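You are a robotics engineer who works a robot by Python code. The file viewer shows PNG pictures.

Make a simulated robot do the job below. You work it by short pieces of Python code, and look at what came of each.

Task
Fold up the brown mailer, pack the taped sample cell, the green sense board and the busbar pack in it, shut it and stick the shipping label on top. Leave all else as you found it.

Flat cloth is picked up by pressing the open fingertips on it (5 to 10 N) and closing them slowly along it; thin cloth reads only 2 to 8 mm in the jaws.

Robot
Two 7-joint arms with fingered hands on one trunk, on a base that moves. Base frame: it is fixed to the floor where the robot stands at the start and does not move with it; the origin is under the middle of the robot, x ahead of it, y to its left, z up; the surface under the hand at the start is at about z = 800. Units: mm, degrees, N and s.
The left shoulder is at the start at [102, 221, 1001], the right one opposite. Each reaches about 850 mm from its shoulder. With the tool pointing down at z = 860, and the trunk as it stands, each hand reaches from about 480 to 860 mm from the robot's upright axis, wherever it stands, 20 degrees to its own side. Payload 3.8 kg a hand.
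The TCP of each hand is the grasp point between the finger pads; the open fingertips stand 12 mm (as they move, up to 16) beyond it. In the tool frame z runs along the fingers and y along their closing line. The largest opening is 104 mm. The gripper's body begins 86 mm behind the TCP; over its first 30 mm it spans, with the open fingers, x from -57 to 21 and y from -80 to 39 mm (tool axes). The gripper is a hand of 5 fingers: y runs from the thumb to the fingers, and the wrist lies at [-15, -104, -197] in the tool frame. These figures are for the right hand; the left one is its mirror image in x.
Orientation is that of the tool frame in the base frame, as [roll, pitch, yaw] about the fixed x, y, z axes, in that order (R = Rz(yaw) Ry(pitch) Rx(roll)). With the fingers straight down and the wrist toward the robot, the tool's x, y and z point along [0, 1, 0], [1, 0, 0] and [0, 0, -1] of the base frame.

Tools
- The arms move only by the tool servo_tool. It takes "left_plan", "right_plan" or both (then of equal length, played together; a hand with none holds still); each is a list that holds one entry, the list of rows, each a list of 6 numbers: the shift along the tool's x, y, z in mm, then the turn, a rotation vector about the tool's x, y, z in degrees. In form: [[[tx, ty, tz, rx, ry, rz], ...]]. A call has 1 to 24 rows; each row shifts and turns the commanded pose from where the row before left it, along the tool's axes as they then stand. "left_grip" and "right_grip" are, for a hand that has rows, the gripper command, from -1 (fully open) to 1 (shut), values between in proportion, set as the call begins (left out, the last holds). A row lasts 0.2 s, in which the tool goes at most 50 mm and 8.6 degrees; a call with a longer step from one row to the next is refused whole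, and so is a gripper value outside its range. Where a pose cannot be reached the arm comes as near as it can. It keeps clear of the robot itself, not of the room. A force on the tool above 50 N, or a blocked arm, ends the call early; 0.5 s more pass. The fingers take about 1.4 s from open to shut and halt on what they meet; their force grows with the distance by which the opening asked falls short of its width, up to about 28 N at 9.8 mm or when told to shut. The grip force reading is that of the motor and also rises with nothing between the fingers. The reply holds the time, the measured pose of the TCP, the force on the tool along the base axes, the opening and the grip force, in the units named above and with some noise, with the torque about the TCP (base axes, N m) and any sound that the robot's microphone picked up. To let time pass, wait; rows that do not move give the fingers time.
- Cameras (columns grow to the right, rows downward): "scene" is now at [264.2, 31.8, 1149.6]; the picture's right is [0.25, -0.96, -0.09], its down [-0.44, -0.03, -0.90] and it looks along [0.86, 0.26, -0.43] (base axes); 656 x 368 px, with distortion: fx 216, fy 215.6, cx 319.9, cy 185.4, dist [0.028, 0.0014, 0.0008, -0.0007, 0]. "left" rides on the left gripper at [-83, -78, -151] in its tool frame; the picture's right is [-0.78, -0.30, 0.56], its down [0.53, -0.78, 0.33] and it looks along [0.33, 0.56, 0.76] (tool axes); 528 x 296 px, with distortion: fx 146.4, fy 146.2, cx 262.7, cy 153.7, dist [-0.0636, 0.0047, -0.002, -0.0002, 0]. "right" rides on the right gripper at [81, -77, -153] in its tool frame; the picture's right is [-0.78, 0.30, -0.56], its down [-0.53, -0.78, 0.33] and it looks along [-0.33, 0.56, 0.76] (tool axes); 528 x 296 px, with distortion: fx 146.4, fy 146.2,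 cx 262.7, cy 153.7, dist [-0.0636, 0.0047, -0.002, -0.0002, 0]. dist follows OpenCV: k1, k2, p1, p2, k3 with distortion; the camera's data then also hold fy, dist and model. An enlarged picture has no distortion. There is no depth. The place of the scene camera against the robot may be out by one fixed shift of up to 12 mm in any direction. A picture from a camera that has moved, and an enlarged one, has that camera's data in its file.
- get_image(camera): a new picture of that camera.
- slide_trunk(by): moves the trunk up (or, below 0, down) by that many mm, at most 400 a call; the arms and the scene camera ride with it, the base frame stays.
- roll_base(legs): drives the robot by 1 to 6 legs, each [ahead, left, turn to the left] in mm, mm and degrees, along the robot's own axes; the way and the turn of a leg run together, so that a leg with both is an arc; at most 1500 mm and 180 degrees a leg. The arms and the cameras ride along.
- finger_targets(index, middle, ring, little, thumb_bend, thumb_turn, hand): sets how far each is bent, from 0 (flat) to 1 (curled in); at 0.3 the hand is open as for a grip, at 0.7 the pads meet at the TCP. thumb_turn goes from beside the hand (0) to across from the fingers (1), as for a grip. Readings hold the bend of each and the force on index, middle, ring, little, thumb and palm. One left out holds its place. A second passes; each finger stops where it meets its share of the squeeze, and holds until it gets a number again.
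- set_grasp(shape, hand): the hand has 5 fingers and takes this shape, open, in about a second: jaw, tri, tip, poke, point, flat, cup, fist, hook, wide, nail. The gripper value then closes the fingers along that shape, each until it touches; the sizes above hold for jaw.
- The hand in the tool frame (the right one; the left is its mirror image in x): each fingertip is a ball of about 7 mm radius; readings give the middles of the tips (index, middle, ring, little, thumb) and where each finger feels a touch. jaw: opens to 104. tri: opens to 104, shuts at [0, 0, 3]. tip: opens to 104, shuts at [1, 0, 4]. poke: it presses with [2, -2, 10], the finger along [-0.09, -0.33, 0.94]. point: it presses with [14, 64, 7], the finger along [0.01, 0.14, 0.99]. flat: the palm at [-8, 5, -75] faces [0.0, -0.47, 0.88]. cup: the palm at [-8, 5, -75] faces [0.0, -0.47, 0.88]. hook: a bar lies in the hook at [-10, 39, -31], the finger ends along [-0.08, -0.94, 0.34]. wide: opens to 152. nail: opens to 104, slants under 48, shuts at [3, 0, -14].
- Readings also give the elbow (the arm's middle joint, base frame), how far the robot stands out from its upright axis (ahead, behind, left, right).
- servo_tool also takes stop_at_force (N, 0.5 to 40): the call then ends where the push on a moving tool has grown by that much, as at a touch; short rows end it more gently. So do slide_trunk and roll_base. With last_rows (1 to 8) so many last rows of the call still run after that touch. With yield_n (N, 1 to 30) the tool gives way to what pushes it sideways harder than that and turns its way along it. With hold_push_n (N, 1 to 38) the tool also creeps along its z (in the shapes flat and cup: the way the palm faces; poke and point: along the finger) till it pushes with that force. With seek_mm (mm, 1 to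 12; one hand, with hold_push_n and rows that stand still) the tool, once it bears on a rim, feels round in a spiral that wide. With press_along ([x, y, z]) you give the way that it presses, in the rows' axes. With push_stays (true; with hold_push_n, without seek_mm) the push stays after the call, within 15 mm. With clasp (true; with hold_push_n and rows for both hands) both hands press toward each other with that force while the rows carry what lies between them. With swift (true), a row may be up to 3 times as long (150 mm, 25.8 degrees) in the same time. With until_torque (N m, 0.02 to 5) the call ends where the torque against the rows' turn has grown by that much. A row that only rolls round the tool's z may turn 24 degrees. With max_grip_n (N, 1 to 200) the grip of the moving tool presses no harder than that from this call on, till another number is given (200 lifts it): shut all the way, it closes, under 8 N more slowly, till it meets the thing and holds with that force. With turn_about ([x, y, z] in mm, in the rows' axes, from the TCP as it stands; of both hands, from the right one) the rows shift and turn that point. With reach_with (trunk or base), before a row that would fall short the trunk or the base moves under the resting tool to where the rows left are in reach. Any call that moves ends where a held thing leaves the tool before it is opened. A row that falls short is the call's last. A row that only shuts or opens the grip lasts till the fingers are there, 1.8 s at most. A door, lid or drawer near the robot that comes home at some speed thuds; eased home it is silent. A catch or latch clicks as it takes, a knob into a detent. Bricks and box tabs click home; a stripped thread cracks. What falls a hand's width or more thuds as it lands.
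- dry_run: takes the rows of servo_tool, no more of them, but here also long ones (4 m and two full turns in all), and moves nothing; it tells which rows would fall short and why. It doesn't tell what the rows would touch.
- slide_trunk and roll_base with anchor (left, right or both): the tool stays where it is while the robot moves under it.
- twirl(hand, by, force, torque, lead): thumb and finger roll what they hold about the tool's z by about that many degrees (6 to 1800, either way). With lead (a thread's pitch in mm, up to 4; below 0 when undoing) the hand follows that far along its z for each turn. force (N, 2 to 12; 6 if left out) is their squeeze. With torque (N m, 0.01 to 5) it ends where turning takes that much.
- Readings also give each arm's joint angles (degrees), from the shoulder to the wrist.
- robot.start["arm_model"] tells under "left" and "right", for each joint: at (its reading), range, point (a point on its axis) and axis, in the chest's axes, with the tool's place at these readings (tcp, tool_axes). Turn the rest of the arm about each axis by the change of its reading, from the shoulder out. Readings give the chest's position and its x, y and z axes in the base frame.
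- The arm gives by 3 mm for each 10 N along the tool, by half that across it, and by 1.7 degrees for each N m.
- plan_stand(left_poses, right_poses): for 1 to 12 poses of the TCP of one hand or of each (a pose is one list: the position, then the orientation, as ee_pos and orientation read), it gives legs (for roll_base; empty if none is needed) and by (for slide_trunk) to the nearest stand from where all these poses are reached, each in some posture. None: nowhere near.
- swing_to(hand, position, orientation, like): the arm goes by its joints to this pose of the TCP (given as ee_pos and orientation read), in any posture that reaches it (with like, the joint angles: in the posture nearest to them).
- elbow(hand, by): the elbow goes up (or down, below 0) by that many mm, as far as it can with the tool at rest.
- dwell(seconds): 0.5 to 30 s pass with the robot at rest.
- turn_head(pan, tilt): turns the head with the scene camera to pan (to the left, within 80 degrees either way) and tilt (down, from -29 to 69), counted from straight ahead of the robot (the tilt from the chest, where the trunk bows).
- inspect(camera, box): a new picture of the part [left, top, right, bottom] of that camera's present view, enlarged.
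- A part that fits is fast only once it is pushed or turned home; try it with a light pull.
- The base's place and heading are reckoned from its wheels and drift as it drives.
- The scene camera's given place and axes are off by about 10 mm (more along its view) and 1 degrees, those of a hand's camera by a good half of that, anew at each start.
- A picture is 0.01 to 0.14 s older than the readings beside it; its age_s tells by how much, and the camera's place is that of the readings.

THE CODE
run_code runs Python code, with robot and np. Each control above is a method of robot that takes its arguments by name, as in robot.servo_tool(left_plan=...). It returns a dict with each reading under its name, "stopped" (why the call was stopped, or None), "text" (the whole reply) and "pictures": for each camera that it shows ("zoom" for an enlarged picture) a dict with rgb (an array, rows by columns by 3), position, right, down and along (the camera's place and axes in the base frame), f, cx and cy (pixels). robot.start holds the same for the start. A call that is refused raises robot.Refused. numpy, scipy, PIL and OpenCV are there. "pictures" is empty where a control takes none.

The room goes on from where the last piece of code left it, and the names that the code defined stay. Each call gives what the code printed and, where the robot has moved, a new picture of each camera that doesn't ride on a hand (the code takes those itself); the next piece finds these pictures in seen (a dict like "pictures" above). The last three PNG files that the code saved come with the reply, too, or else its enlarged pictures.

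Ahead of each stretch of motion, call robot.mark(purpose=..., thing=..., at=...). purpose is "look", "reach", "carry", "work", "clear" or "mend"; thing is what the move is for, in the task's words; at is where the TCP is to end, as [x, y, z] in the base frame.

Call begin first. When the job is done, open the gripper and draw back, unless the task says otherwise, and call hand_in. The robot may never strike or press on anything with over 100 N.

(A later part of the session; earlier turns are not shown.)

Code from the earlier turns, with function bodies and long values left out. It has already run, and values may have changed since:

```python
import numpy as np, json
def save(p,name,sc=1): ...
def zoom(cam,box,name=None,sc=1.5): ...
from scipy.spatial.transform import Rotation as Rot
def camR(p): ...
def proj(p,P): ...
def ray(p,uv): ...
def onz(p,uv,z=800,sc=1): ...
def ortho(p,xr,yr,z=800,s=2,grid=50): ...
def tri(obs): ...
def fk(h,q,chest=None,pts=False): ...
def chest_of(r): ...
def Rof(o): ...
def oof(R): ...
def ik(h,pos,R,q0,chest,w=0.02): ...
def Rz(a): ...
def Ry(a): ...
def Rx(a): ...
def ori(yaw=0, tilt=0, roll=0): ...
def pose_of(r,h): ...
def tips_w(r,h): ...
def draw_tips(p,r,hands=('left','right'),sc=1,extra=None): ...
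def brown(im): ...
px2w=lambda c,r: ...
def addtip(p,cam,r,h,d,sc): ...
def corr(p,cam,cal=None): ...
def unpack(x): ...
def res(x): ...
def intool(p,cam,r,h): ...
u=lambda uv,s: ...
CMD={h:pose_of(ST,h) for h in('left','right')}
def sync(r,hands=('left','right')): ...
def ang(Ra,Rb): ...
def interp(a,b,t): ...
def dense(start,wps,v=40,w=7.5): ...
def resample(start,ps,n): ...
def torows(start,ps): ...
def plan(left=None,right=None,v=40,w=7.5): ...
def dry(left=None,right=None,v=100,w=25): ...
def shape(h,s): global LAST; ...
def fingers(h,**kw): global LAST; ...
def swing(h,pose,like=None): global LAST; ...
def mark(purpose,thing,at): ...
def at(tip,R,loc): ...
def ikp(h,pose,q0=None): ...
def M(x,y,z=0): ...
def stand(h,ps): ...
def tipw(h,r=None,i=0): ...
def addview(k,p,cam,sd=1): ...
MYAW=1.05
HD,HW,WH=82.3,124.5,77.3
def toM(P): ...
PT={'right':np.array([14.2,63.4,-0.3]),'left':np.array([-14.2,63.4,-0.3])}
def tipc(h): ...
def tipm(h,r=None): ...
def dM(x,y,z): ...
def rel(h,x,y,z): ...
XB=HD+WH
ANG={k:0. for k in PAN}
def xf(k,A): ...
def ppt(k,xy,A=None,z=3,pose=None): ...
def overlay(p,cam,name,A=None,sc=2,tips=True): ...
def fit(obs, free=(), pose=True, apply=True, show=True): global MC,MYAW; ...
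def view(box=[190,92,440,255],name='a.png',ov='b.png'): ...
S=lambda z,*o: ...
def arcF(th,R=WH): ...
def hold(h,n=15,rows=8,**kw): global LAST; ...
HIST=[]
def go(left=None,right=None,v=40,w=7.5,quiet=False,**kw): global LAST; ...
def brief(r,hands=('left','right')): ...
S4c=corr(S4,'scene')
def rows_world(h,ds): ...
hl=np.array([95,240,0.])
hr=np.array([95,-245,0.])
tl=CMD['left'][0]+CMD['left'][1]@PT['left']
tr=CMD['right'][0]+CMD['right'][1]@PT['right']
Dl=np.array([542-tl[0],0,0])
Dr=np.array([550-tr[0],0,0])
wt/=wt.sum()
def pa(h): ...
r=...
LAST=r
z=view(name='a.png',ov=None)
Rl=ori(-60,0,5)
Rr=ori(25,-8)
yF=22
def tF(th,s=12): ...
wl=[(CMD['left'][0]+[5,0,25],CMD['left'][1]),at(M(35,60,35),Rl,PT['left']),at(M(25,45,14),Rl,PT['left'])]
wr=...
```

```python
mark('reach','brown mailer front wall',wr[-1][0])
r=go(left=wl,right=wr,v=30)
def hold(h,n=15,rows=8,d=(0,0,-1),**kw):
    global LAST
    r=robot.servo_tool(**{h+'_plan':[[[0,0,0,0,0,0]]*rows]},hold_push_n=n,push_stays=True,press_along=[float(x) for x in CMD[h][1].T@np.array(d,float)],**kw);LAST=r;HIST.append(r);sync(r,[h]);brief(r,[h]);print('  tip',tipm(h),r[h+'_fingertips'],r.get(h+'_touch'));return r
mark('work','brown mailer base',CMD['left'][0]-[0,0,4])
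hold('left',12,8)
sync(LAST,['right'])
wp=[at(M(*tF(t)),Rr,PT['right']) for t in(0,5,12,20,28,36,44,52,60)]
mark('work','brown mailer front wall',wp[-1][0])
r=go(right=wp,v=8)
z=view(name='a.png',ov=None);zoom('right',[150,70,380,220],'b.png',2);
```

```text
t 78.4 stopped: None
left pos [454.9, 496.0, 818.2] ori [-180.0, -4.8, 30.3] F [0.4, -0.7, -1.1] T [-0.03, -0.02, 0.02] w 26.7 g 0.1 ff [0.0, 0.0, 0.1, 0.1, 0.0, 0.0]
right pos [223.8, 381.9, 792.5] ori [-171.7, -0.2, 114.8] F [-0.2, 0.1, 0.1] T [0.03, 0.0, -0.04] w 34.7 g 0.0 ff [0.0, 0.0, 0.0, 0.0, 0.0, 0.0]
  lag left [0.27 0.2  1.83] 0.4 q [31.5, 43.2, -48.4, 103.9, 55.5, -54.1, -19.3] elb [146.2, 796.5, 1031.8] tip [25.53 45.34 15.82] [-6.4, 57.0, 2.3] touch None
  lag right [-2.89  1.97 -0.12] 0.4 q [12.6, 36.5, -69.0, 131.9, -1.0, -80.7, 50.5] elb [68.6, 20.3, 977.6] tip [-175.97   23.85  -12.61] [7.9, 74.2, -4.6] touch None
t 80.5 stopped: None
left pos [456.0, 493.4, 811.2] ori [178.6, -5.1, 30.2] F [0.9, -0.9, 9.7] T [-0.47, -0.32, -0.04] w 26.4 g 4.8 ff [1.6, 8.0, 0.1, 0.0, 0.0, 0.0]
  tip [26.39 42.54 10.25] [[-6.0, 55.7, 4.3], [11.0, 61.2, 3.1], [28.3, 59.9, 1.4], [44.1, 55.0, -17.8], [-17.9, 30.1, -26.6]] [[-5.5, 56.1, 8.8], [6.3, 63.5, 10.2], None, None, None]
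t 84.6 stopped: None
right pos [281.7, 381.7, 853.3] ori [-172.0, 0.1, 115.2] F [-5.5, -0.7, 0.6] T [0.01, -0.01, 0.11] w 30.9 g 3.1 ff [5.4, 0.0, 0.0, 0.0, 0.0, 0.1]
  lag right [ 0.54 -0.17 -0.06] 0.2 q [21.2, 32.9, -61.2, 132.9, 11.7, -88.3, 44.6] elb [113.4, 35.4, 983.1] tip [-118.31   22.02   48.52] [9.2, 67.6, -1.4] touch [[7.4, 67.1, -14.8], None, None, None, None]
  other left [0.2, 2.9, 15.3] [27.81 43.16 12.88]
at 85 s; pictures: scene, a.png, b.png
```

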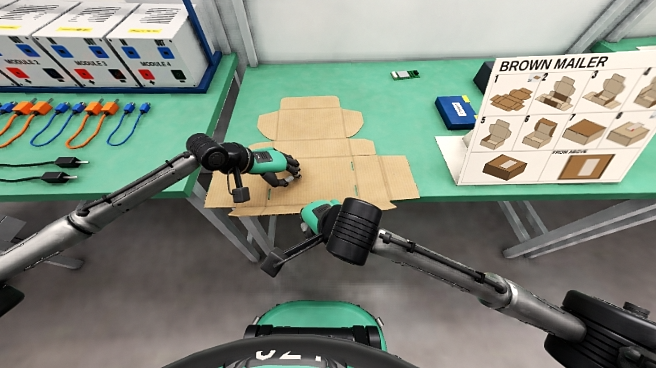

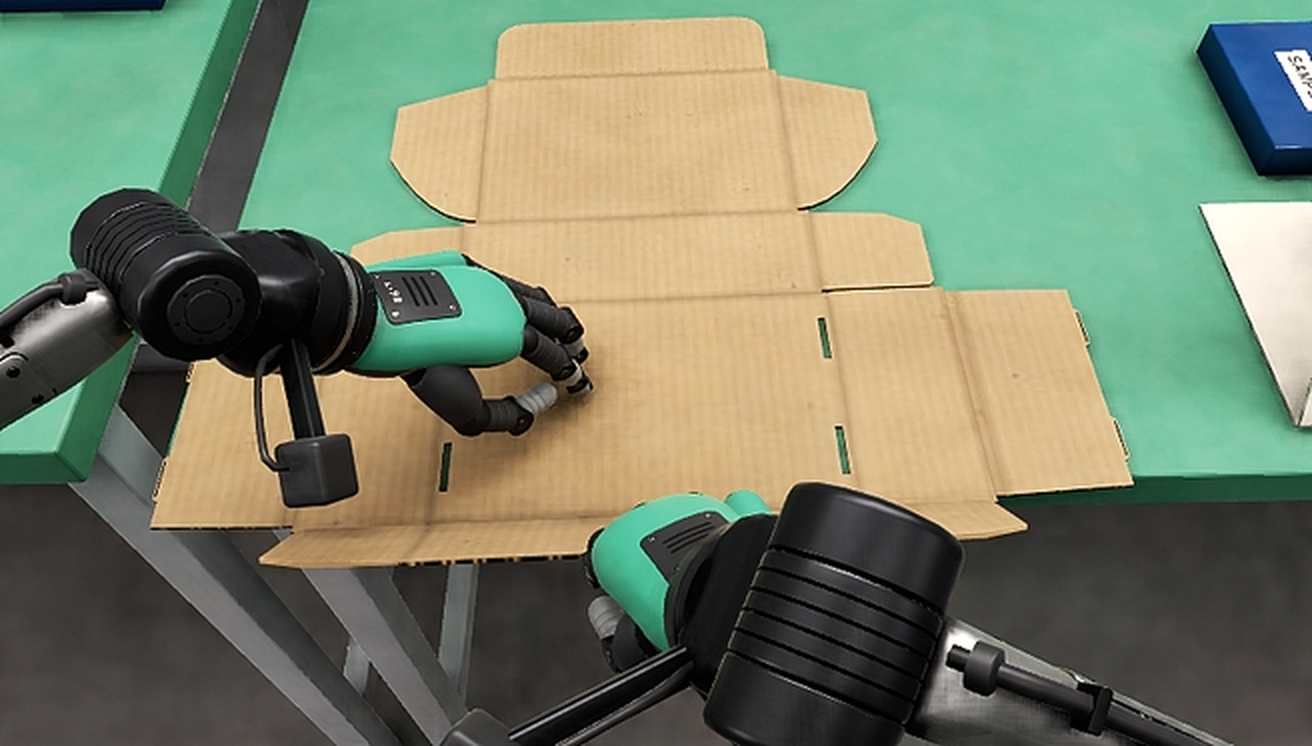

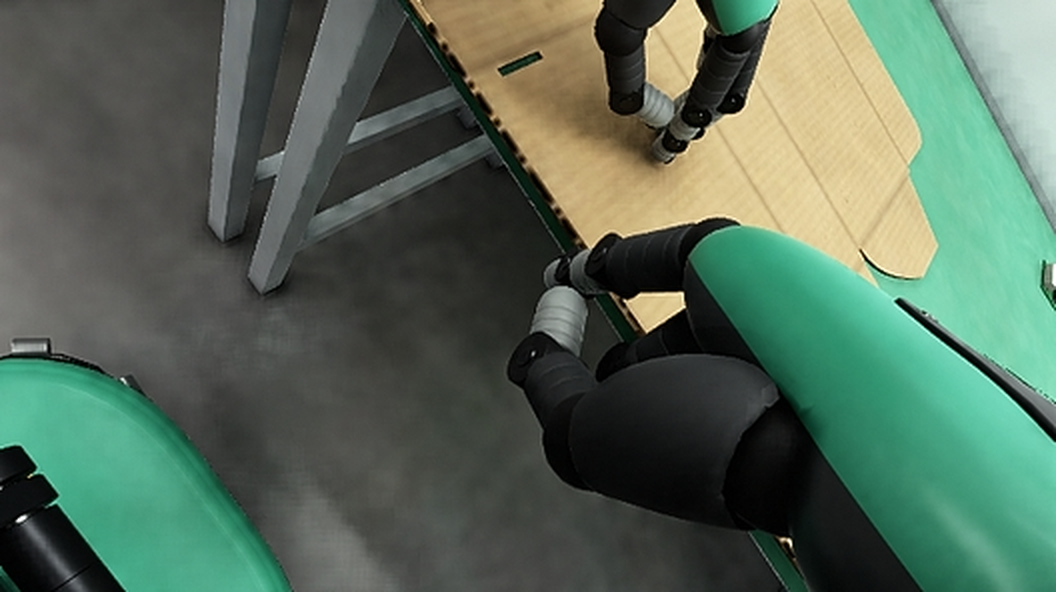

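```python
ANG['F']=45
fit(S(z,('eFL',(-XB+17,200),(260,560)),('eBR',(XB-17,-200),(920,224)),('IR',(-76.3,-286.5),(1133,485)),('IR',(76.3,-286.5),(1066,290)),('IL',(-76.3,286.5),(150,526)),('eFR',(-XB+17,-200),(1027,528)),('dR',(XB+128,-183),(865,91)),('dL',(XB+128,183),(398,107))),free=('F',))
overlay(z,'scene','a.png');print(tipm('right'),toM(tipw('right')),tipm('left'))
```

```text
pose [478.4 401.9   2.7] {'F': np.float64(46.4)} res [-0.7  0.3 -0.  -0.8 -0.   0.2 -0.4 -0.7 -0.2  0.4  0.1 -0.2  0.5  0.2  1.   0. ]
[-133.79   23.27   48.52] [-138.91   23.19   46.26] [12.56 42.82 12.88]
at 85 s; pictures: a.png
```

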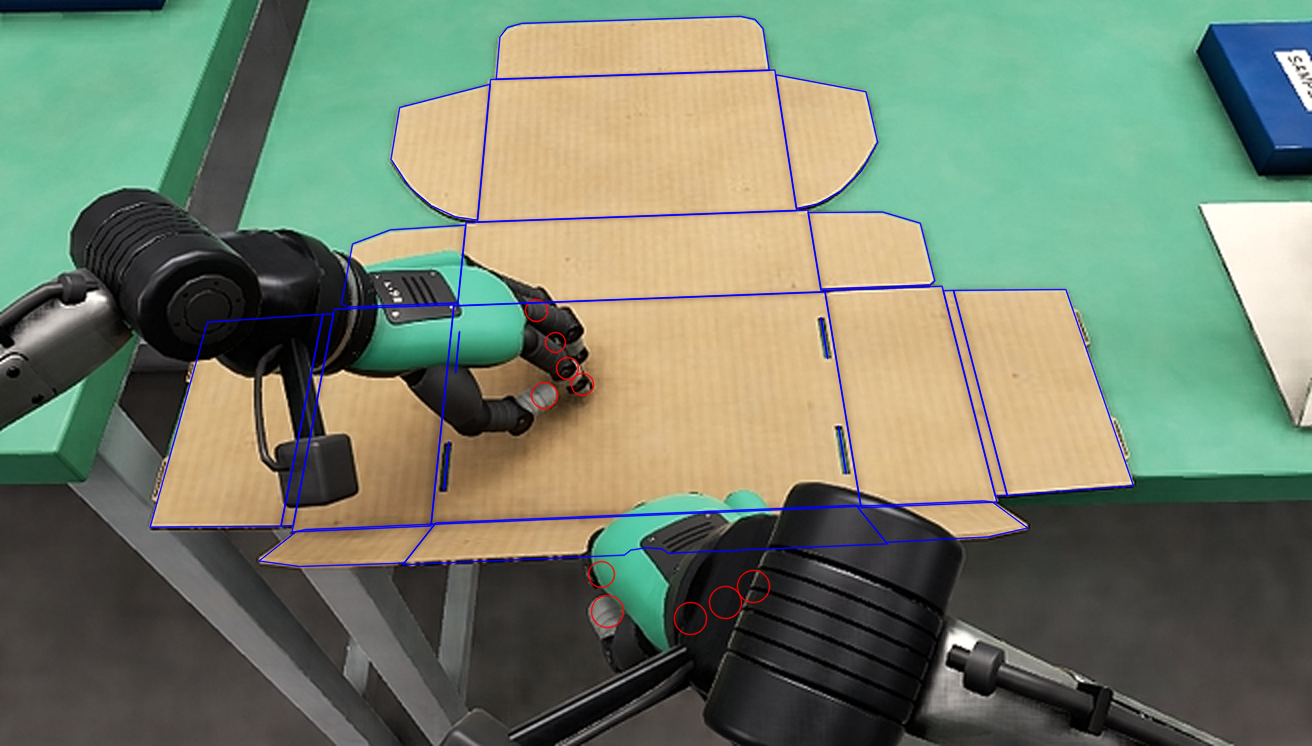

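```python
sync(LAST,['left'])
tl=CMD['left'][0]+CMD['left'][1]@PT['left']
ps=dense(CMD['left'],[at(tl,Rz(-a)@CMD['left'][1],PT['left']) for a in(3,7,11,15,18,18,18,18)],v=40)
mark('work','brown mailer base',ps[-1][0])
r=robot.servo_tool(left_plan=[torows(CMD['left'],ps)],hold_push_n=22,push_stays=True,press_along=[float(x) for x in CMD['left'][1].T@np.array([0,0,-1.])]);LAST=r;HIST.append(r);sync(r,['left']);brief(r);print(tipm('left'),r['left_fingertips'],r.get('left_touch'))
sync(LAST,['right'])
def tF2(th,rho=63,lead=4):
    t=np.radians(th);d=np.array([-np.cos(t),np.sin(t)]);no=np.array([-np.sin(t),-np.cos(t)]);T=np.array([-HD,1.5])+rho*d+(8-lead)*no
    return np.array([T[0],yF+1,T[1]])
wp=[at(M(*tF2(t)),Rr,PT['right']) for t in(52,58,65,72,80,88,96,104,110)]
mark('work','brown mailer front wall',wp[-1][0])
r=go(right=wp,v=10)
z=view(name='a.png',ov=None);zoom('right',[150,70,380,220],'b.png',2);
```

```text
t 86.7 stopped: None
left pos [474.5, 503.9, 809.7] ori [176.8, -5.2, 12.9] F [0.9, 4.8, 20.3] T [-1.23, -0.42, 0.19] w 29.1 g 10.0 ff [0.0, 20.6, 0.0, 0.0, 0.1, 0.0]
right pos [282.0, 382.0, 853.3] ori [-172.2, 0.1, 115.1] F [-5.3, -0.4, 0.3] T [-0.02, -0.05, 0.11] w 31.5 g 2.4 ff [4.9, 0.0, 0.1, 0.1, 0.0, 0.0]
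[13.68 45.36 10.57] [[-5.8, 63.0, 1.1], [10.4, 60.4, 3.3], [28.1, 58.9, -0.2], [43.8, 55.9, -18.1], [-17.7, 31.1, -27.5]] [None, [5.8, 62.8, 10.3], None, None, None]
t 89.0 stopped: None
right pos [349.8, 387.0, 867.9] ori [-171.6, 0.1, 115.0] F [-4.8, 0.4, -0.6] T [-0.04, 0.08, 0.13] w 30.4 g 2.2 ff [4.1, 0.0, 0.0, 0.0, 0.0, 0.0]
  lag right [-0.99  2.15  1.07] 0.4 q [28.5, 27.7, -55.5, 123.0, 19.8, -88.2, 38.7] elb [148.3, 58.7, 984.5] tip [-65.43  25.16  62.62] [9.5, 67.2, -0.9] touch [[5.6, 73.7, 2.9], None, None, None, None]
  other left [0.7, 5.4, 19.1] [10.86 44.91  9.17]
at 89 s; pictures: scene, a.png, b.png
```

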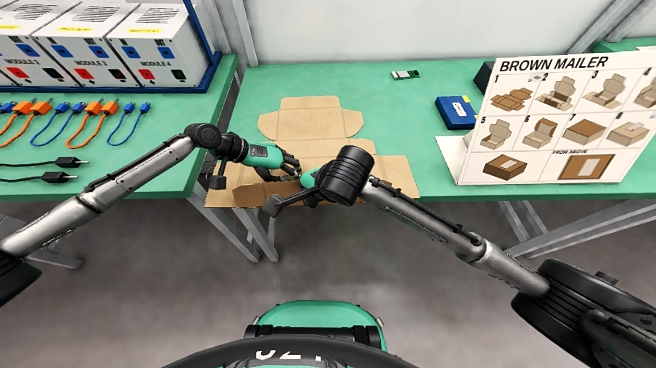

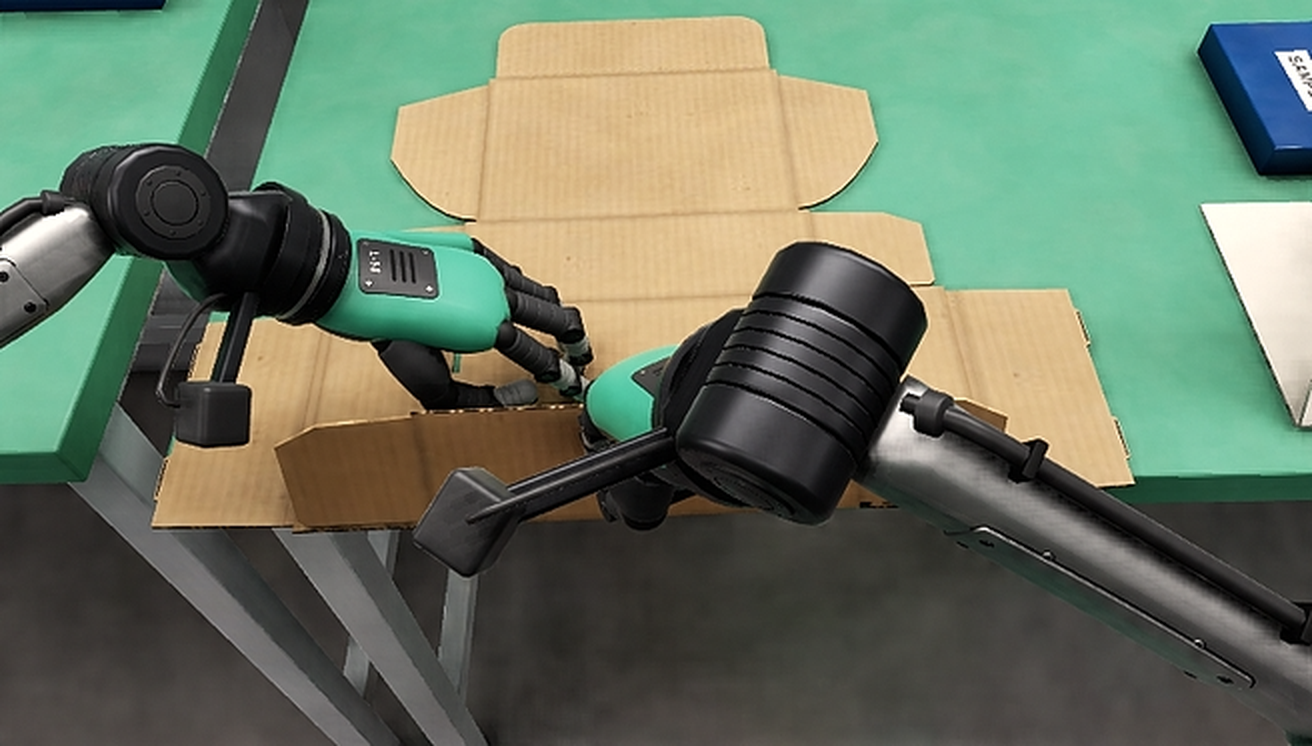

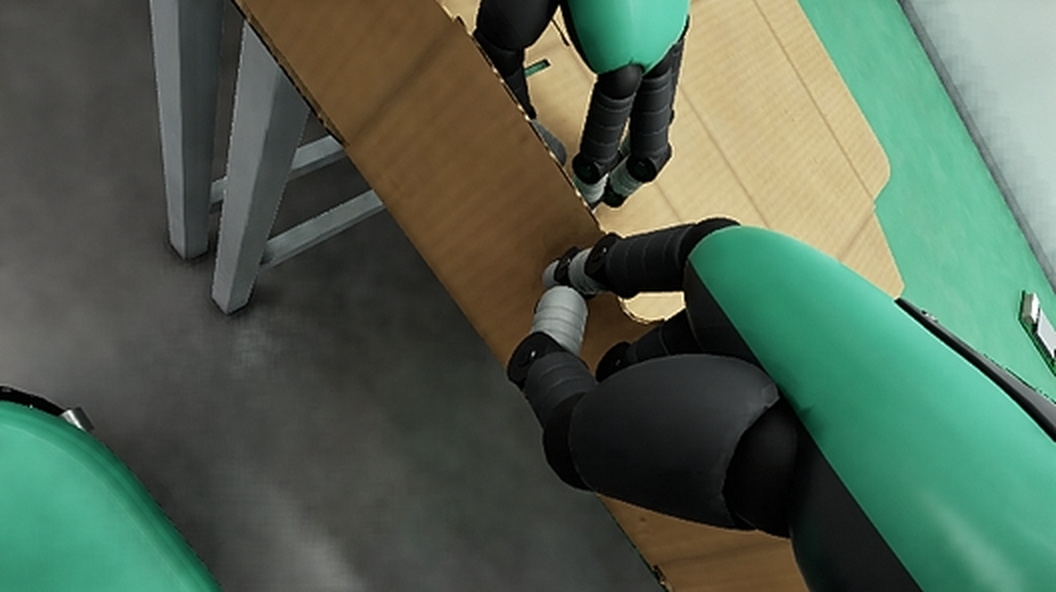

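```python
ANG['F']=108
fit(S(z,('eFL',(-XB+17,200),(277,447)),('eFL',(-XB+4.5,175),(311,426)),('eBR',(XB-17,-200),(920,224)),('IR',(-76.3,-286.5),(1133,485)),('IR',(76.3,-286.5),(1066,290)),('IL',(-76.3,286.5),(152,526)),('eFR',(-XB+17,-200),(1006,417)),('dR',(XB+128,-183),(866,91)),('dL',(XB+128,183),(398,107))),free=('F',))
wp=[at(M(-100,15,62),Rr,PT['right']),at(M(-135,-5,58),ori(35,-8),PT['right'])]
mark('clear','brown mailer front wall',wp[-1][0])
r=go(right=wp,v=15)
z=view(name='a.png',ov=None);
```

```text
pose [478.1 402.1   2.7] {'F': np.float64(109.9)} res [-2.5 -0.3  1.5  0.1  0.2 -0.8  0.2  0.4 -0.2 -0.6 -1.7  0.5  0.3 -0.  -0.2  0.2  1.  -0.2]
t 90.9 stopped: None
right pos [289.6, 346.0, 864.0] ori [-172.2, 0.2, 124.8] F [-0.1, 0.5, 0.4] T [0.02, 0.01, 0.01] w 34.5 g 0.1 ff [0.1, 0.0, 0.0, 0.1, 0.0, 0.0]
  lag right [0.8  2.4  1.24] 0.3 q [22.1, 42.4, -55.9, 136.3, 23.3, -81.3, 34.3] elb [110.4, -5.6, 1010.1] tip [-133.9    -2.84   59.46] [8.3, 73.8, -3.8] touch None
  other left [0.8, 4.9, 24.5] [13.24 42.01 10.38]
at 91 s; pictures: scene, a.png
```

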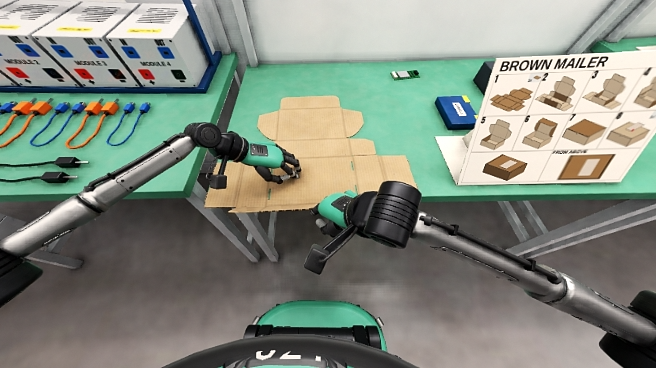

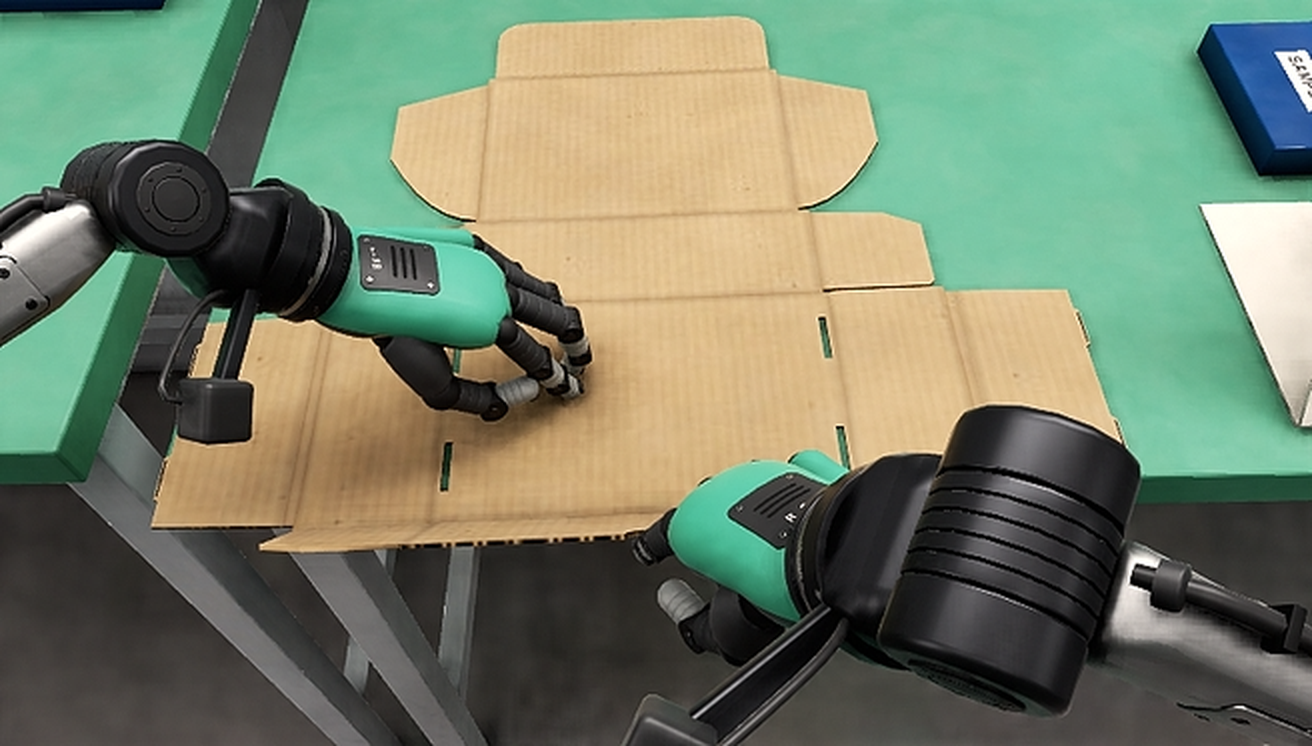

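```python
ANG['F']=60
fit(S(z,('eFL',(-XB+17,200),(260,546)),('eFL',(-XB+4.5,175),(296,552)),('F',(-XB,122),(398,549))),free=('F',),pose=False)
zz=zoom('right',[100,40,400,250],'b.png',2);overlay(zz,'right','c.png')
```

```text
pose [478.1 402.1   2.7] {'F': np.float64(52.7)} res [-1.5  1.5  0.8 -0.4  1.6 -0.3]
at 91 s; pictures: b.png, c.png
```

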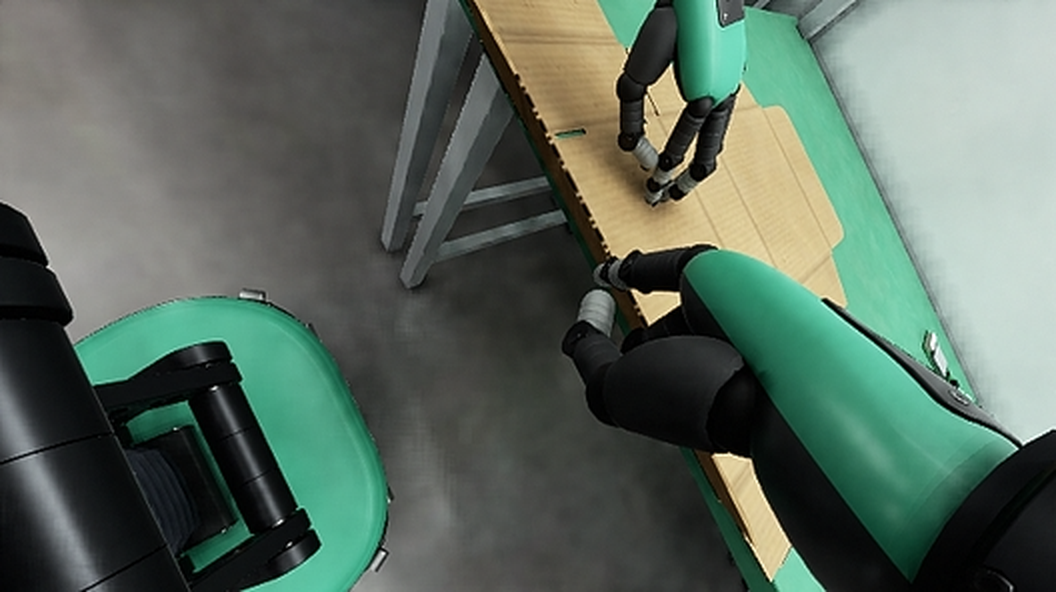

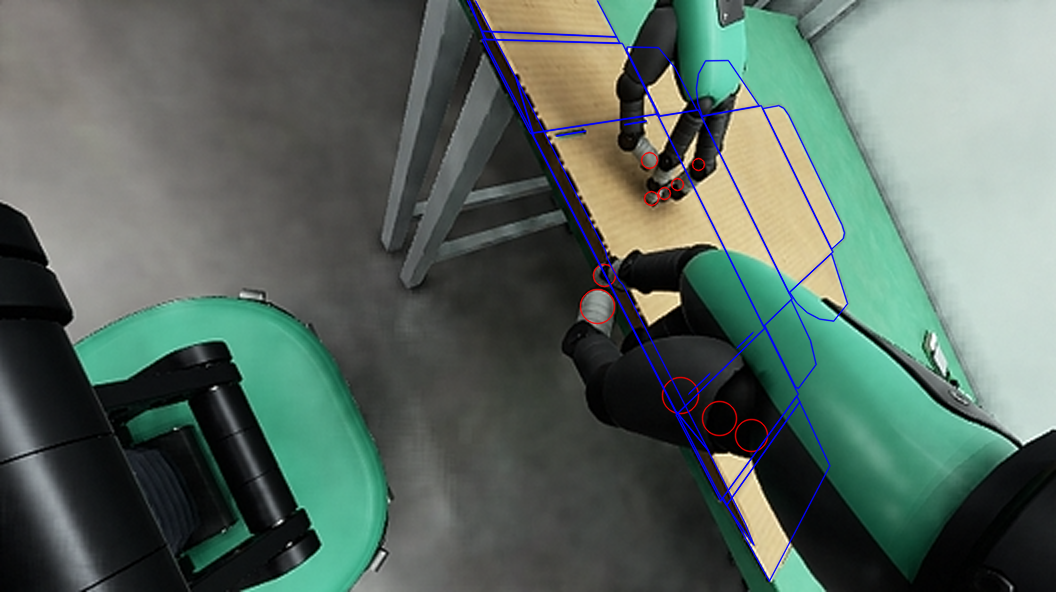

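```python
sync(LAST)
Rl=ori(-80,0,6);Rr=ori(42,-8);yF=-28
def tF3(th,rho=63):
    lead=4 if th<110 else 4-(th-110)/38*4
    t=np.radians(th);d=np.array([-np.cos(t),np.sin(t)]);no=np.array([-np.sin(t),-np.cos(t)]);T=np.array([-HD,1.5])+rho*d+(8-lead)*no
    return np.array([T[0],yF,T[1]])
wl=[at(M(18,45,24),CMD['left'][1],PT['left']),at(M(48,30,24),Rl,PT['left']),at(M(52,28,14),Rl,PT['left'])]
wr=[at(M(-146,-12,54),ori(38,-8),PT['right']),at(M(-142,yF,46),Rr,PT['right'])]
mark('reach','brown mailer base',wl[-1][0])
r=go(left=wl,right=wr,v=12,quiet=True)
mark('work','brown mailer base',wl[-1][0]-[0,0,5])
hold('left',22,9);sync(LAST,['right'])
wp=[at(M(*tF3(t)),Rr,PT['right']) for t in(52,60,70,80,90,100,110,120,130,139,146,148)]
mark('work','brown mailer front wall',wp[-1][0])
r=go(right=wp,v=12)
z=view(name='a.png',ov=None);zoom('right',[150,70,380,220],'b.png',2);
```

```text
t 95.6 stopped: None
left pos [517.3, 487.7, 811.5] ori [179.6, -5.9, 10.5] F [6.6, -1.5, 22.7] T [-1.44, -0.32, 0.34] w 26.5 g 11.4 ff [9.3, 13.3, 0.1, 0.0, 0.1, 0.0]
  tip [53.81 26.61  9.58] [[-7.9, 57.1, 3.8], [10.4, 64.2, 2.9], [27.5, 60.1, 0.2], [43.6, 57.0, -18.8], [-18.1, 31.2, -27.0]] [[-9.8, 58.8, 9.0], [5.9, 68.0, 9.9], None, None, None]
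t 98.7 stopped: None
right pos [396.8, 318.1, 850.2] ori [-173.5, -0.2, 132.8] F [-7.9, -2.9, 9.5] T [0.5, -0.37, 0.34] w 30.1 g 6.2 ff [13.1, 0.1, 0.0, 0.0, 0.1, 0.0]
  lag right [-1.01 -0.94  3.77] 1.7 q [31.5, 41.4, -50.8, 116.5, 41.3, -69.2, 13.3] elb [144.4, -3.8, 1025.4] tip [-34.79 -28.09  47.35] [10.6, 67.7, -0.6] touch [[6.7, 75.2, 2.4], None, None, None, None]
  other left [4.6, -1.4, 20.9] [50.22 26.35  9.58]
at 99 s; pictures: scene, a.png, b.png
```

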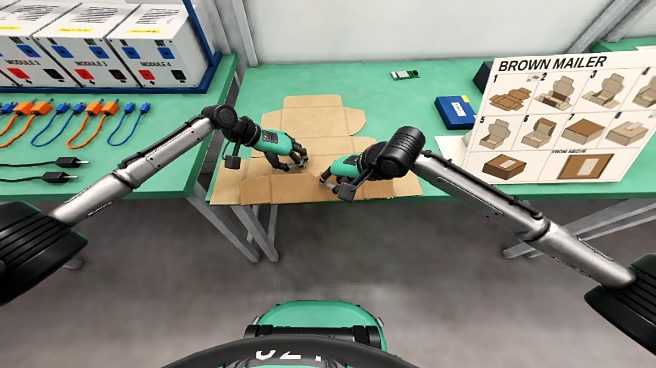

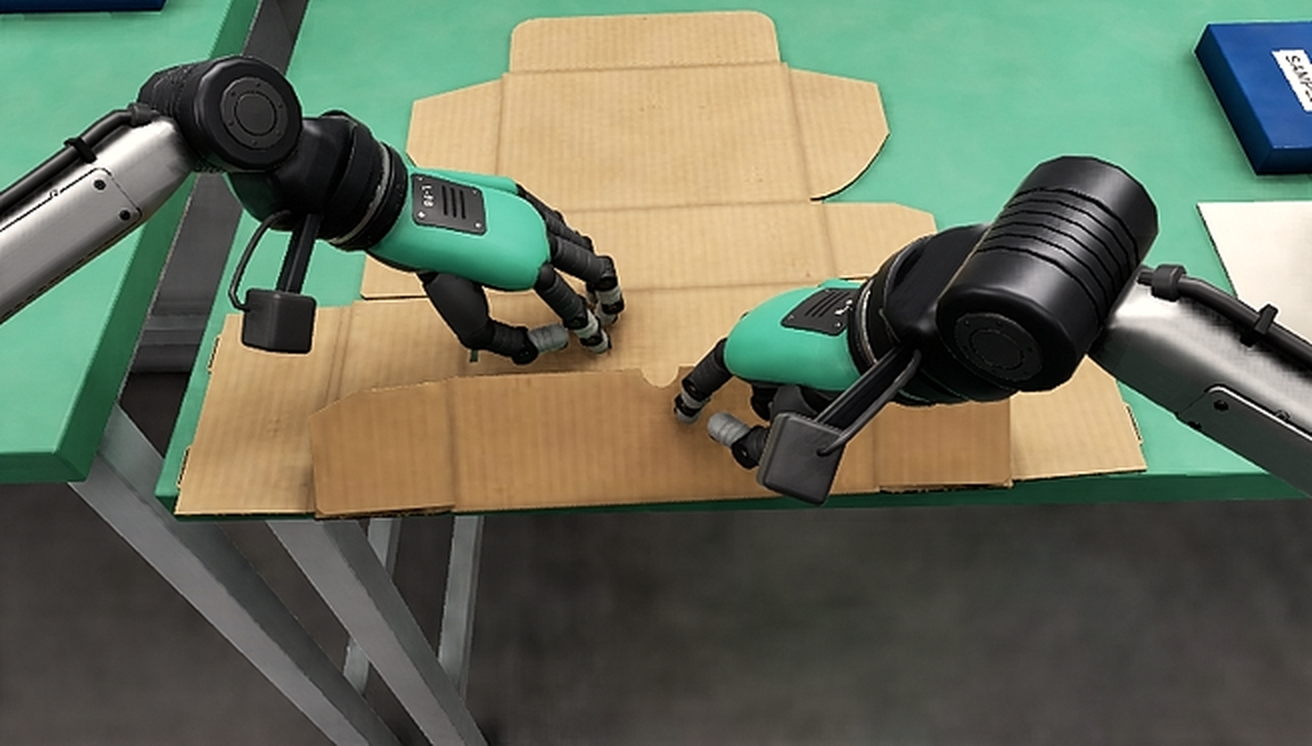

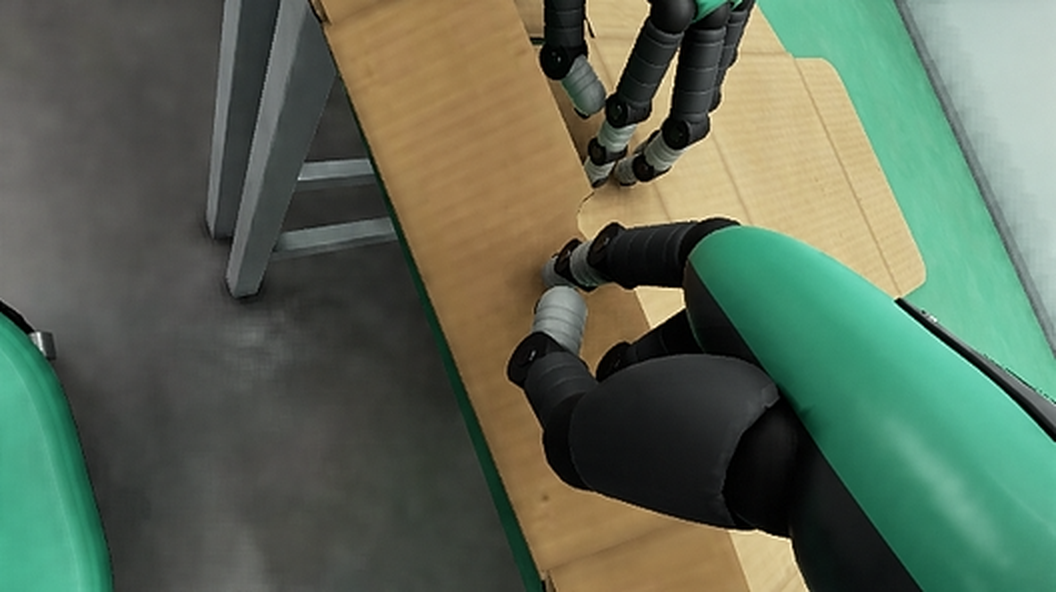

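```python
ANG['F']=140
fit(S(z,('eFL',(-XB+17,200),(310,415)),('eFL',(-XB+4.5,175),(355,393)),('F',(-XB,122),(446,378)),('F',(-XB,11),(640,370)),('eBR',(XB-17,-200),(932,214)),('IR',(-76.3,-286.5),(1146,470)),('IL',(76.3,286.5),(227,315)),('IL',(-76.3,286.5),(175,513)),('dR',(XB+128,-183),(877,83)),('dL',(XB+128,183),(414,100))),free=('F',))
overlay(z,'scene','a.png')
```

```text
pose [487.2 390.3   2.8] {'F': np.float64(135.1)} res [ 1.1 -0.2 -0.9 -1.   0.1  0.9  0.5  0.8  0.2 -0.8  0.4 -0.1 -0.  -2.2 -0.8  0.2 -0.5  0.7  0.   0.4]
at 99 s; pictures: a.png
```

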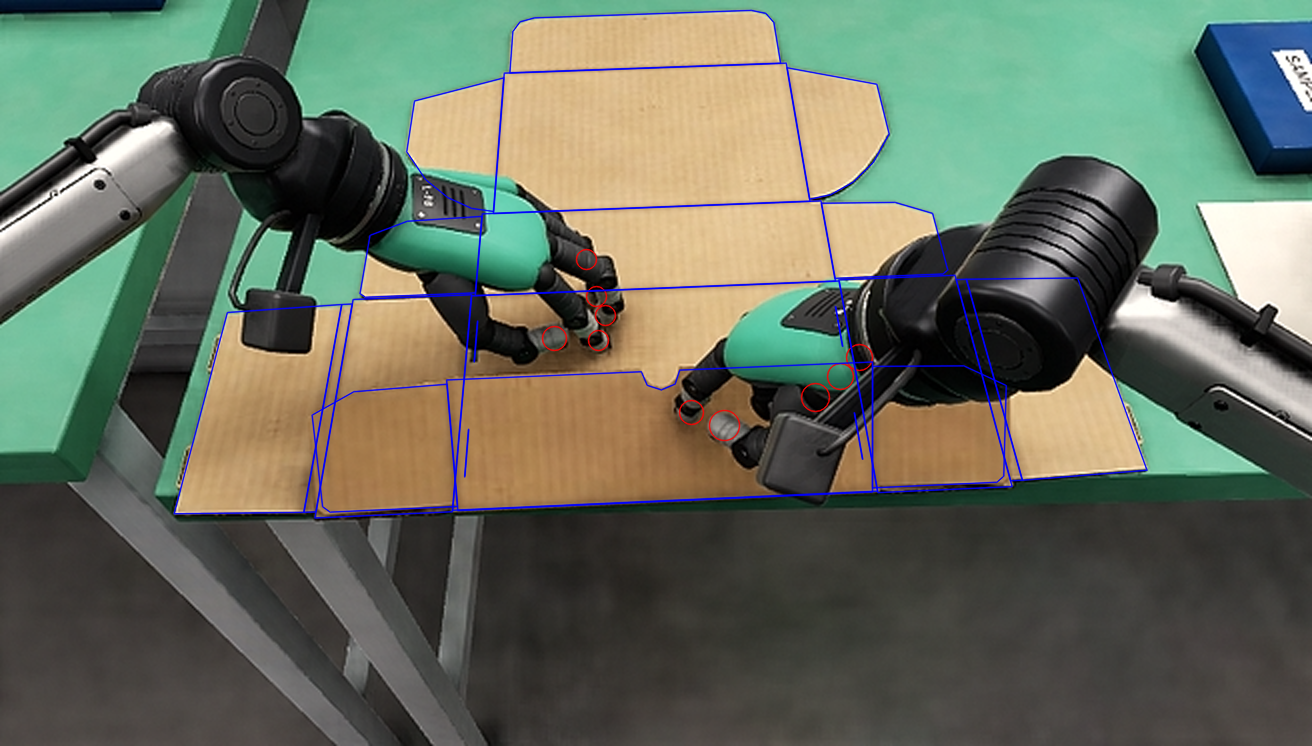

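```python
wp=[at(M(-70,yF+8,66),Rr,PT['right']),at(M(-100,yF+5,74),Rr,PT['right']),at(M(-128,yF,80),Rr,PT['right'])]
mark('clear','brown mailer front wall',wp[-1][0])
r=go(right=wp,v=14)
z=view(name='a.png',ov=None);zz=zoom('right',[100,40,400,250],'b.png',2);
```

```text
t 101.8 stopped: None
right pos [311.1, 302.1, 883.3] ori [-172.2, -0.3, 132.0] F [-0.4, 0.1, -0.2] T [-0.04, -0.04, 0.0] w 34.1 g 0.2 ff [0.0, 0.0, 0.0, 0.0, 0.0, 0.0]
  lag right [-1.05 -0.47 -1.46] 0.4 q [25.2, 52.9, -49.2, 136.7, 39.5, -73.8, 23.7] elb [111.2, -43.7, 1050.3] tip [-129.08  -28.38   78.83] [7.9, 73.2, -4.3] touch None
  other left [4.4, -0.7, 22.5] [43.17 39.29 10.08]
at 102 s; pictures: scene, a.png, b.png
```

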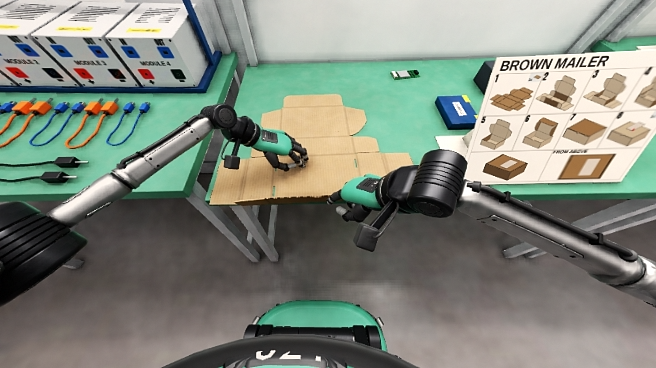

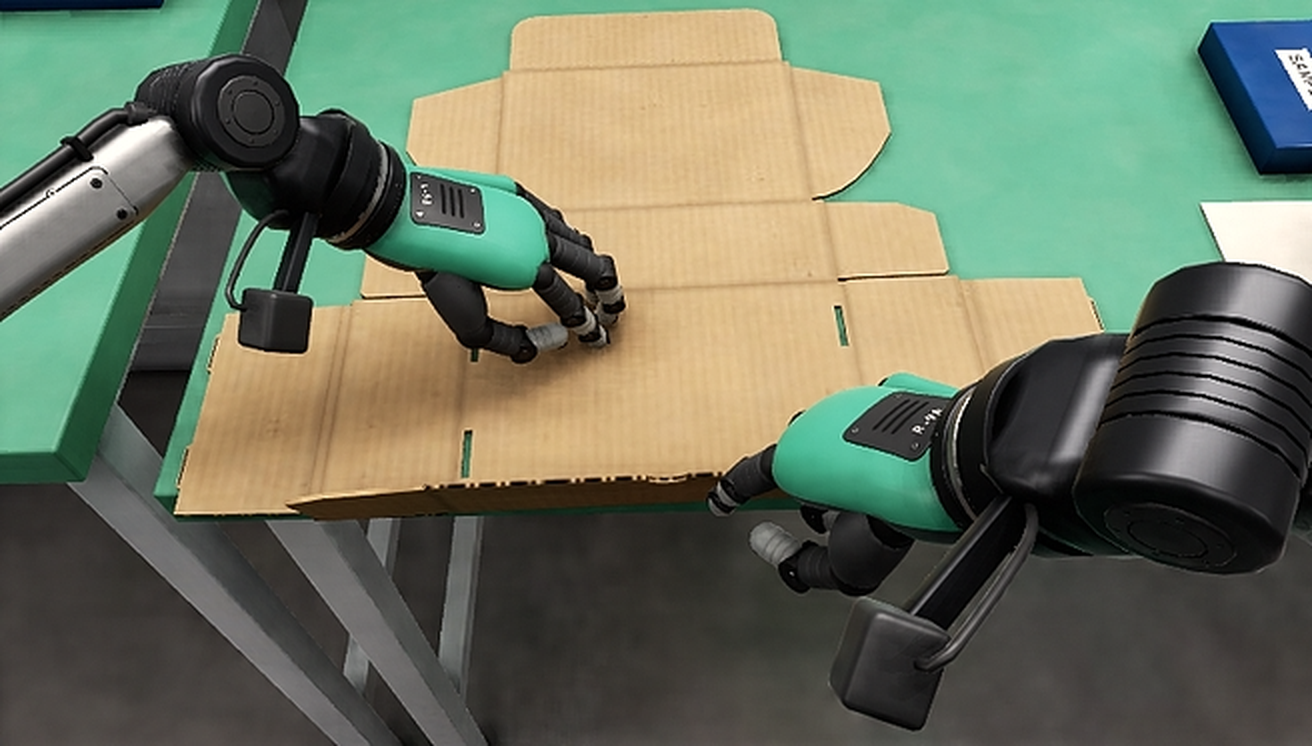

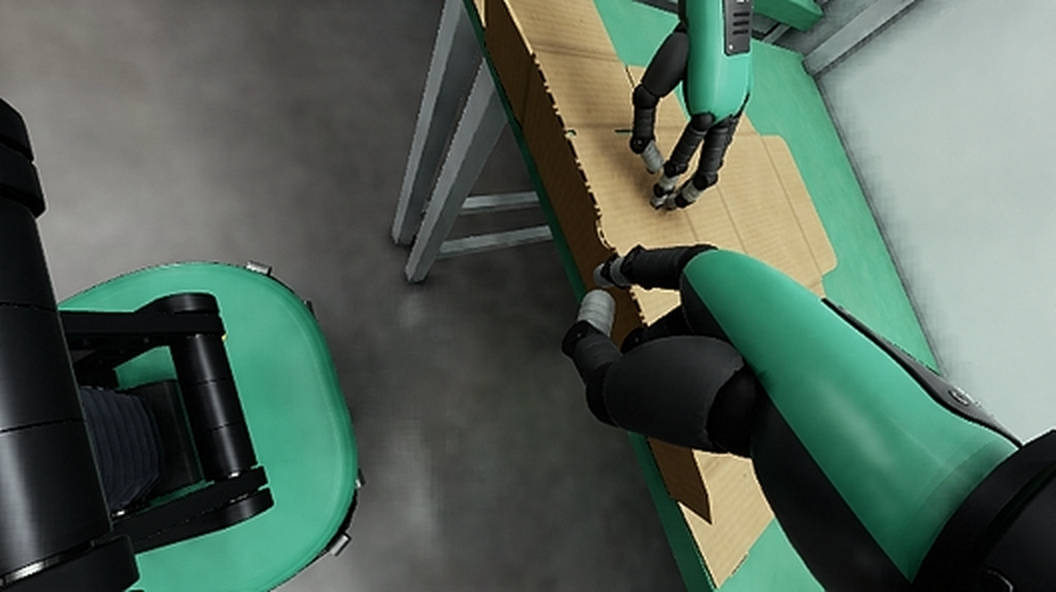

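```python
ANG['F']=75
fit(S(z,('eFL',(-XB+17,200),(286,503)),('F',(-XB,122),(425,486)),('F',(-XB,11),(644,478)),('eBR',(XB-17,-200),(934,213)),('IR',(76.3,-286.5),(1083,277)),('IL',(76.3,286.5),(227,315)),('IL',(-76.3,286.5),(175,513)),('dR',(XB+128,-183),(878,81)),('dL',(XB+128,183),(414,99)))+[(zz,'right',2,'eFR',(-XB+17,-200),(711,524))],free=('F',))
overlay(zz,'right','a.png')
```

```text
pose [487.  389.6   2.9] {'F': np.float64(68.8)} res [-1.  -1.   1.1  1.8  1.3  0.9  0.7 -0.6 -1.9  0.2 -0.1 -2.2 -0.7  1.1  0.5  1.1  0.3  0.1  1.8 -1. ]
at 102 s; pictures: a.png
```

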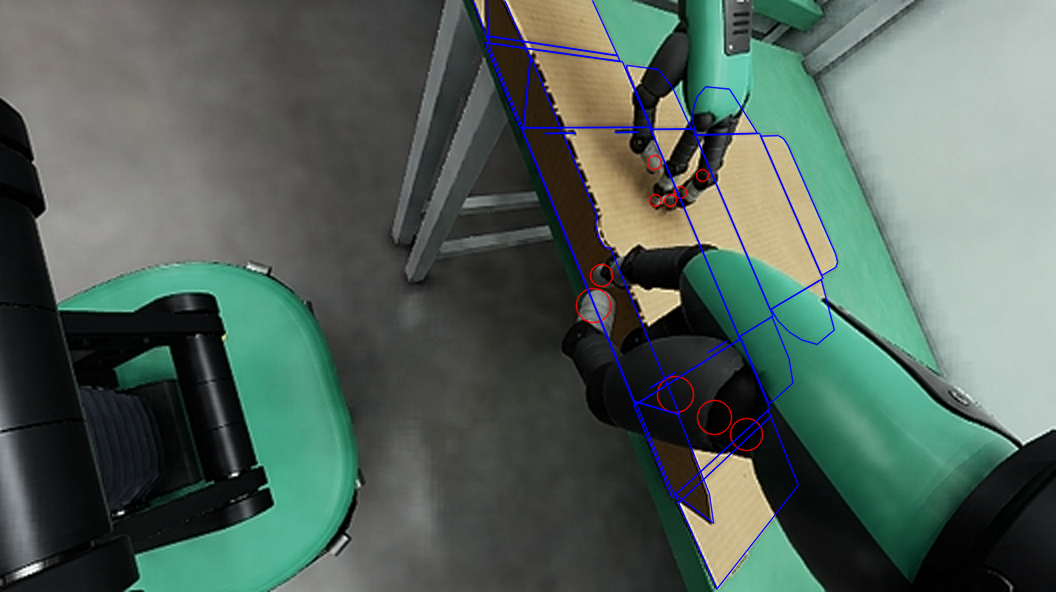

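```python
def Rax(a,deg): a=np.array(a,float);return Rot.from_rotvec(a/np.linalg.norm(a)*np.radians(deg)).as_matrix()
def scoopR(beta,s=-14,yaw=4,pt=np.array([-7,74,-5.])):
    c,sn=np.cos(np.radians(s)),np.sin(np.radians(s))
    R0=np.array([[-1,0,0],[0,sn,-c],[0,-c,-sn]]).T
    a=R0@np.array([0,pt[1]+104,pt[2]+197])
    return Rz(MYAW+yaw)@Rax(a,beta)@R0
def tB(b,rho=66,off=8,y=100):
    t=np.radians(b);return np.array([HD+rho*np.cos(t)+off*np.sin(t),y,1.5+rho*np.sin(t)-off*np.cos(t)])
pt=np.array([-7,74,-5.])
cc,CC=chest_of(LAST)
for adv in(60,80,100):
    ch=(cc+[adv+12,0,0],CC);q=np.array([50,30,-40,60,60,-80,130.]);print(adv)
    for b,T in[(0,np.array([145,225,12])),(0,np.array([145,105,12]))]+[(b,tB(b)) for b in(30,60,90,115,135)]:
        p,R=at(M(*T),scoopR(b),pt);q,e,a_=ik('left',p,R,q,ch);P=fk('left',q,ch,True)[2]
        print(b,np.round(q),round(e,1),round(a_,1),'elb',np.round(P[3]),'wr',np.round(P[5]),'cam',np.round(p+R@[-83,-78,-151]))
print(LAST['left_joint angles'])
```

```text
60
0 [ 39.  29. -10.  41.  95. -93.  75.] 0.0 0.0 elb [ 271.  749. 1032.] wr [571. 847. 938.] cam [675. 808. 923.]
0 [ 32.  21. -13.  58.  92. -82.  87.] 0.0 0.0 elb [254. 712. 998.] wr [577. 727. 938.] cam [681. 688. 923.]
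30 [ 33.  22. -13.  59.  92. -85.  58.] 0.0 0.0 elb [254. 715. 999.] wr [578. 728. 944.] cam [665. 663. 971.]
60 [ 29.  24. -13.  67.  92. -87.  33.] 0.0 0.0 elb [237. 729. 995.] wr [565. 731. 964.] cam [ 613.  647. 1018.]
90 [ 24.  27. -12.  76.  91. -87.   7.] 0.0 0.0 elb [215. 743. 989.] wr [543. 733. 974.] cam [ 542.  639. 1035.]
115 [ 20.  29. -12.  81.  90. -85. -16.] 0.0 0.0 elb [196. 751. 985.] wr [524. 731. 973.] cam [ 482.  640. 1021.]
135 [ 17.  30. -12.  84.  88. -83. -36.] 0.0 0.0 elb [182. 755. 983.] wr [510. 729. 966.] cam [442. 645. 994.]
80
0 [ 32.  30.  -7.  50.  97. -92.  79.] 0.0 0.0 elb [ 264.  758. 1016.] wr [571. 847. 938.] cam [675. 808. 923.]
0 [ 27.  22. -12.  65.  92. -81.  89.] 0.0 0.0 elb [252. 720. 987.] wr [577. 727. 938.] cam [681. 688. 923.]
30 [ 27.  23. -12.  66.  92. -84.  60.] 0.0 0.0 elb [252. 723. 989.] wr [578. 728. 944.] cam [665. 663. 971.]
60 [ 24.  26. -12.  74.  92. -86.  35.] 0.0 0.0 elb [236. 736. 987.] wr [565. 731. 964.] cam [ 613.  647. 1018.]
90 [ 19.  29. -11.  81.  91. -86.   8.] 0.0 0.0 elb [215. 749. 984.] wr [543. 733. 974.] cam [ 542.  639. 1035.]
115 [ 15.  30. -10.  86.  90. -85. -15.] 0.0 0.0 elb [196. 757. 981.] wr [524. 731. 973.] cam [ 482.  640. 1021.]
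135 [ 12.  31. -10.  89.  88. -83. -35.] 0.0 0.0 elb [183. 761. 979.] wr [510. 729. 966.] cam [442. 645. 994.]
100
0 [ 26.  32.  -5.  58.  98. -92.  81.] 0.0 0.0 elb [ 260.  765. 1006.] wr [571. 847. 938.] cam [675. 808. 923.]
0 [ 22.  23. -10.  71.  92. -81.  91.] 0.0 0.0 elb [251. 726. 979.] wr [577. 727. 938.] cam [681. 688. 923.]
30 [ 23.  24. -11.  72.  92. -84.  62.] 0.0 0.0 elb [251. 729. 980.] wr [578. 728. 944.] cam [665. 663. 971.]
60 [ 19.  27. -10.  79.  92. -86.  36.] 0.0 0.0 elb [236. 742. 980.] wr [565. 731. 964.] cam [ 613.  647. 1018.]
90 [ 15.  29.  -9.  86.  91. -86.   9.] 0.0 0.0 elb [215. 754. 979.] wr [543. 733. 974.] cam [ 542.  639. 1035.]
115 [ 11.  31.  -8.  91.  90. -84. -14.] 0.0 0.0 elb [196. 761. 978.] wr [524. 731. 973.] cam [ 482.  640. 1021.]
135 [  8.  32.  -8.  93.  88. -82. -35.] 0.0 0.0 elb [183. 764. 977.] wr [510. 729. 966.] cam [442. 645. 994.]
[43.8, 32.3, -50.4, 79.2, 75.5, -60.1, -56.3]
at 102 s; pictures: none, as the robot has not moved
```

```python
print('cable',[np.round(onz(S4c,uv,850,2)) for uv in[(228,298),(190,300),(160,405),(125,400)]])
sync(LAST)
PT['left']=pt.copy();PT['right']=np.zeros(3)
AD=60
def Mw(x,y,z): return M(x,y,z)-[AD,0,0]
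Rp=ori(MYAW,8)
wl=[(CMD['left'][0]+[-5,5,45],CMD['left'][1]),at(Mw(95,90,90),scoopR(135,-5),pt),at(Mw(115,140,95),scoopR(90,-5),pt),at(Mw(135,190,85),scoopR(45,-5),pt),at(Mw(143,218,60),scoopR(0,-7),pt)]
wr=[(CMD['right'][0]+[0,5,30],ori(30,-4)),(Mw(-105,-35,112),Rp)]
dry(wl,wr)
```

```text
cable [array([738., 957., 850.]), array([ 734., 1004.,  850.]), array([568., 945., 850.]), array([575., 987., 850.])]
every row is in reach
left fingertips at the last pose, as now bent (base frame): [[558.0, 609.0, 866.0], [541.0, 607.0, 860.0], [524.0, 607.0, 864.0], [506.0, 625.0, 866.0], [567.0, 642.0, 890.0]]
right fingertips at the last pose, as now bent (base frame): [[397.0, 360.0, 925.0], [311.0, 339.0, 967.0], [309.0, 323.0, 972.0], [308.0, 311.0, 976.0], [352.0, 368.0, 942.0]]
at 102 s; pictures: scene
```

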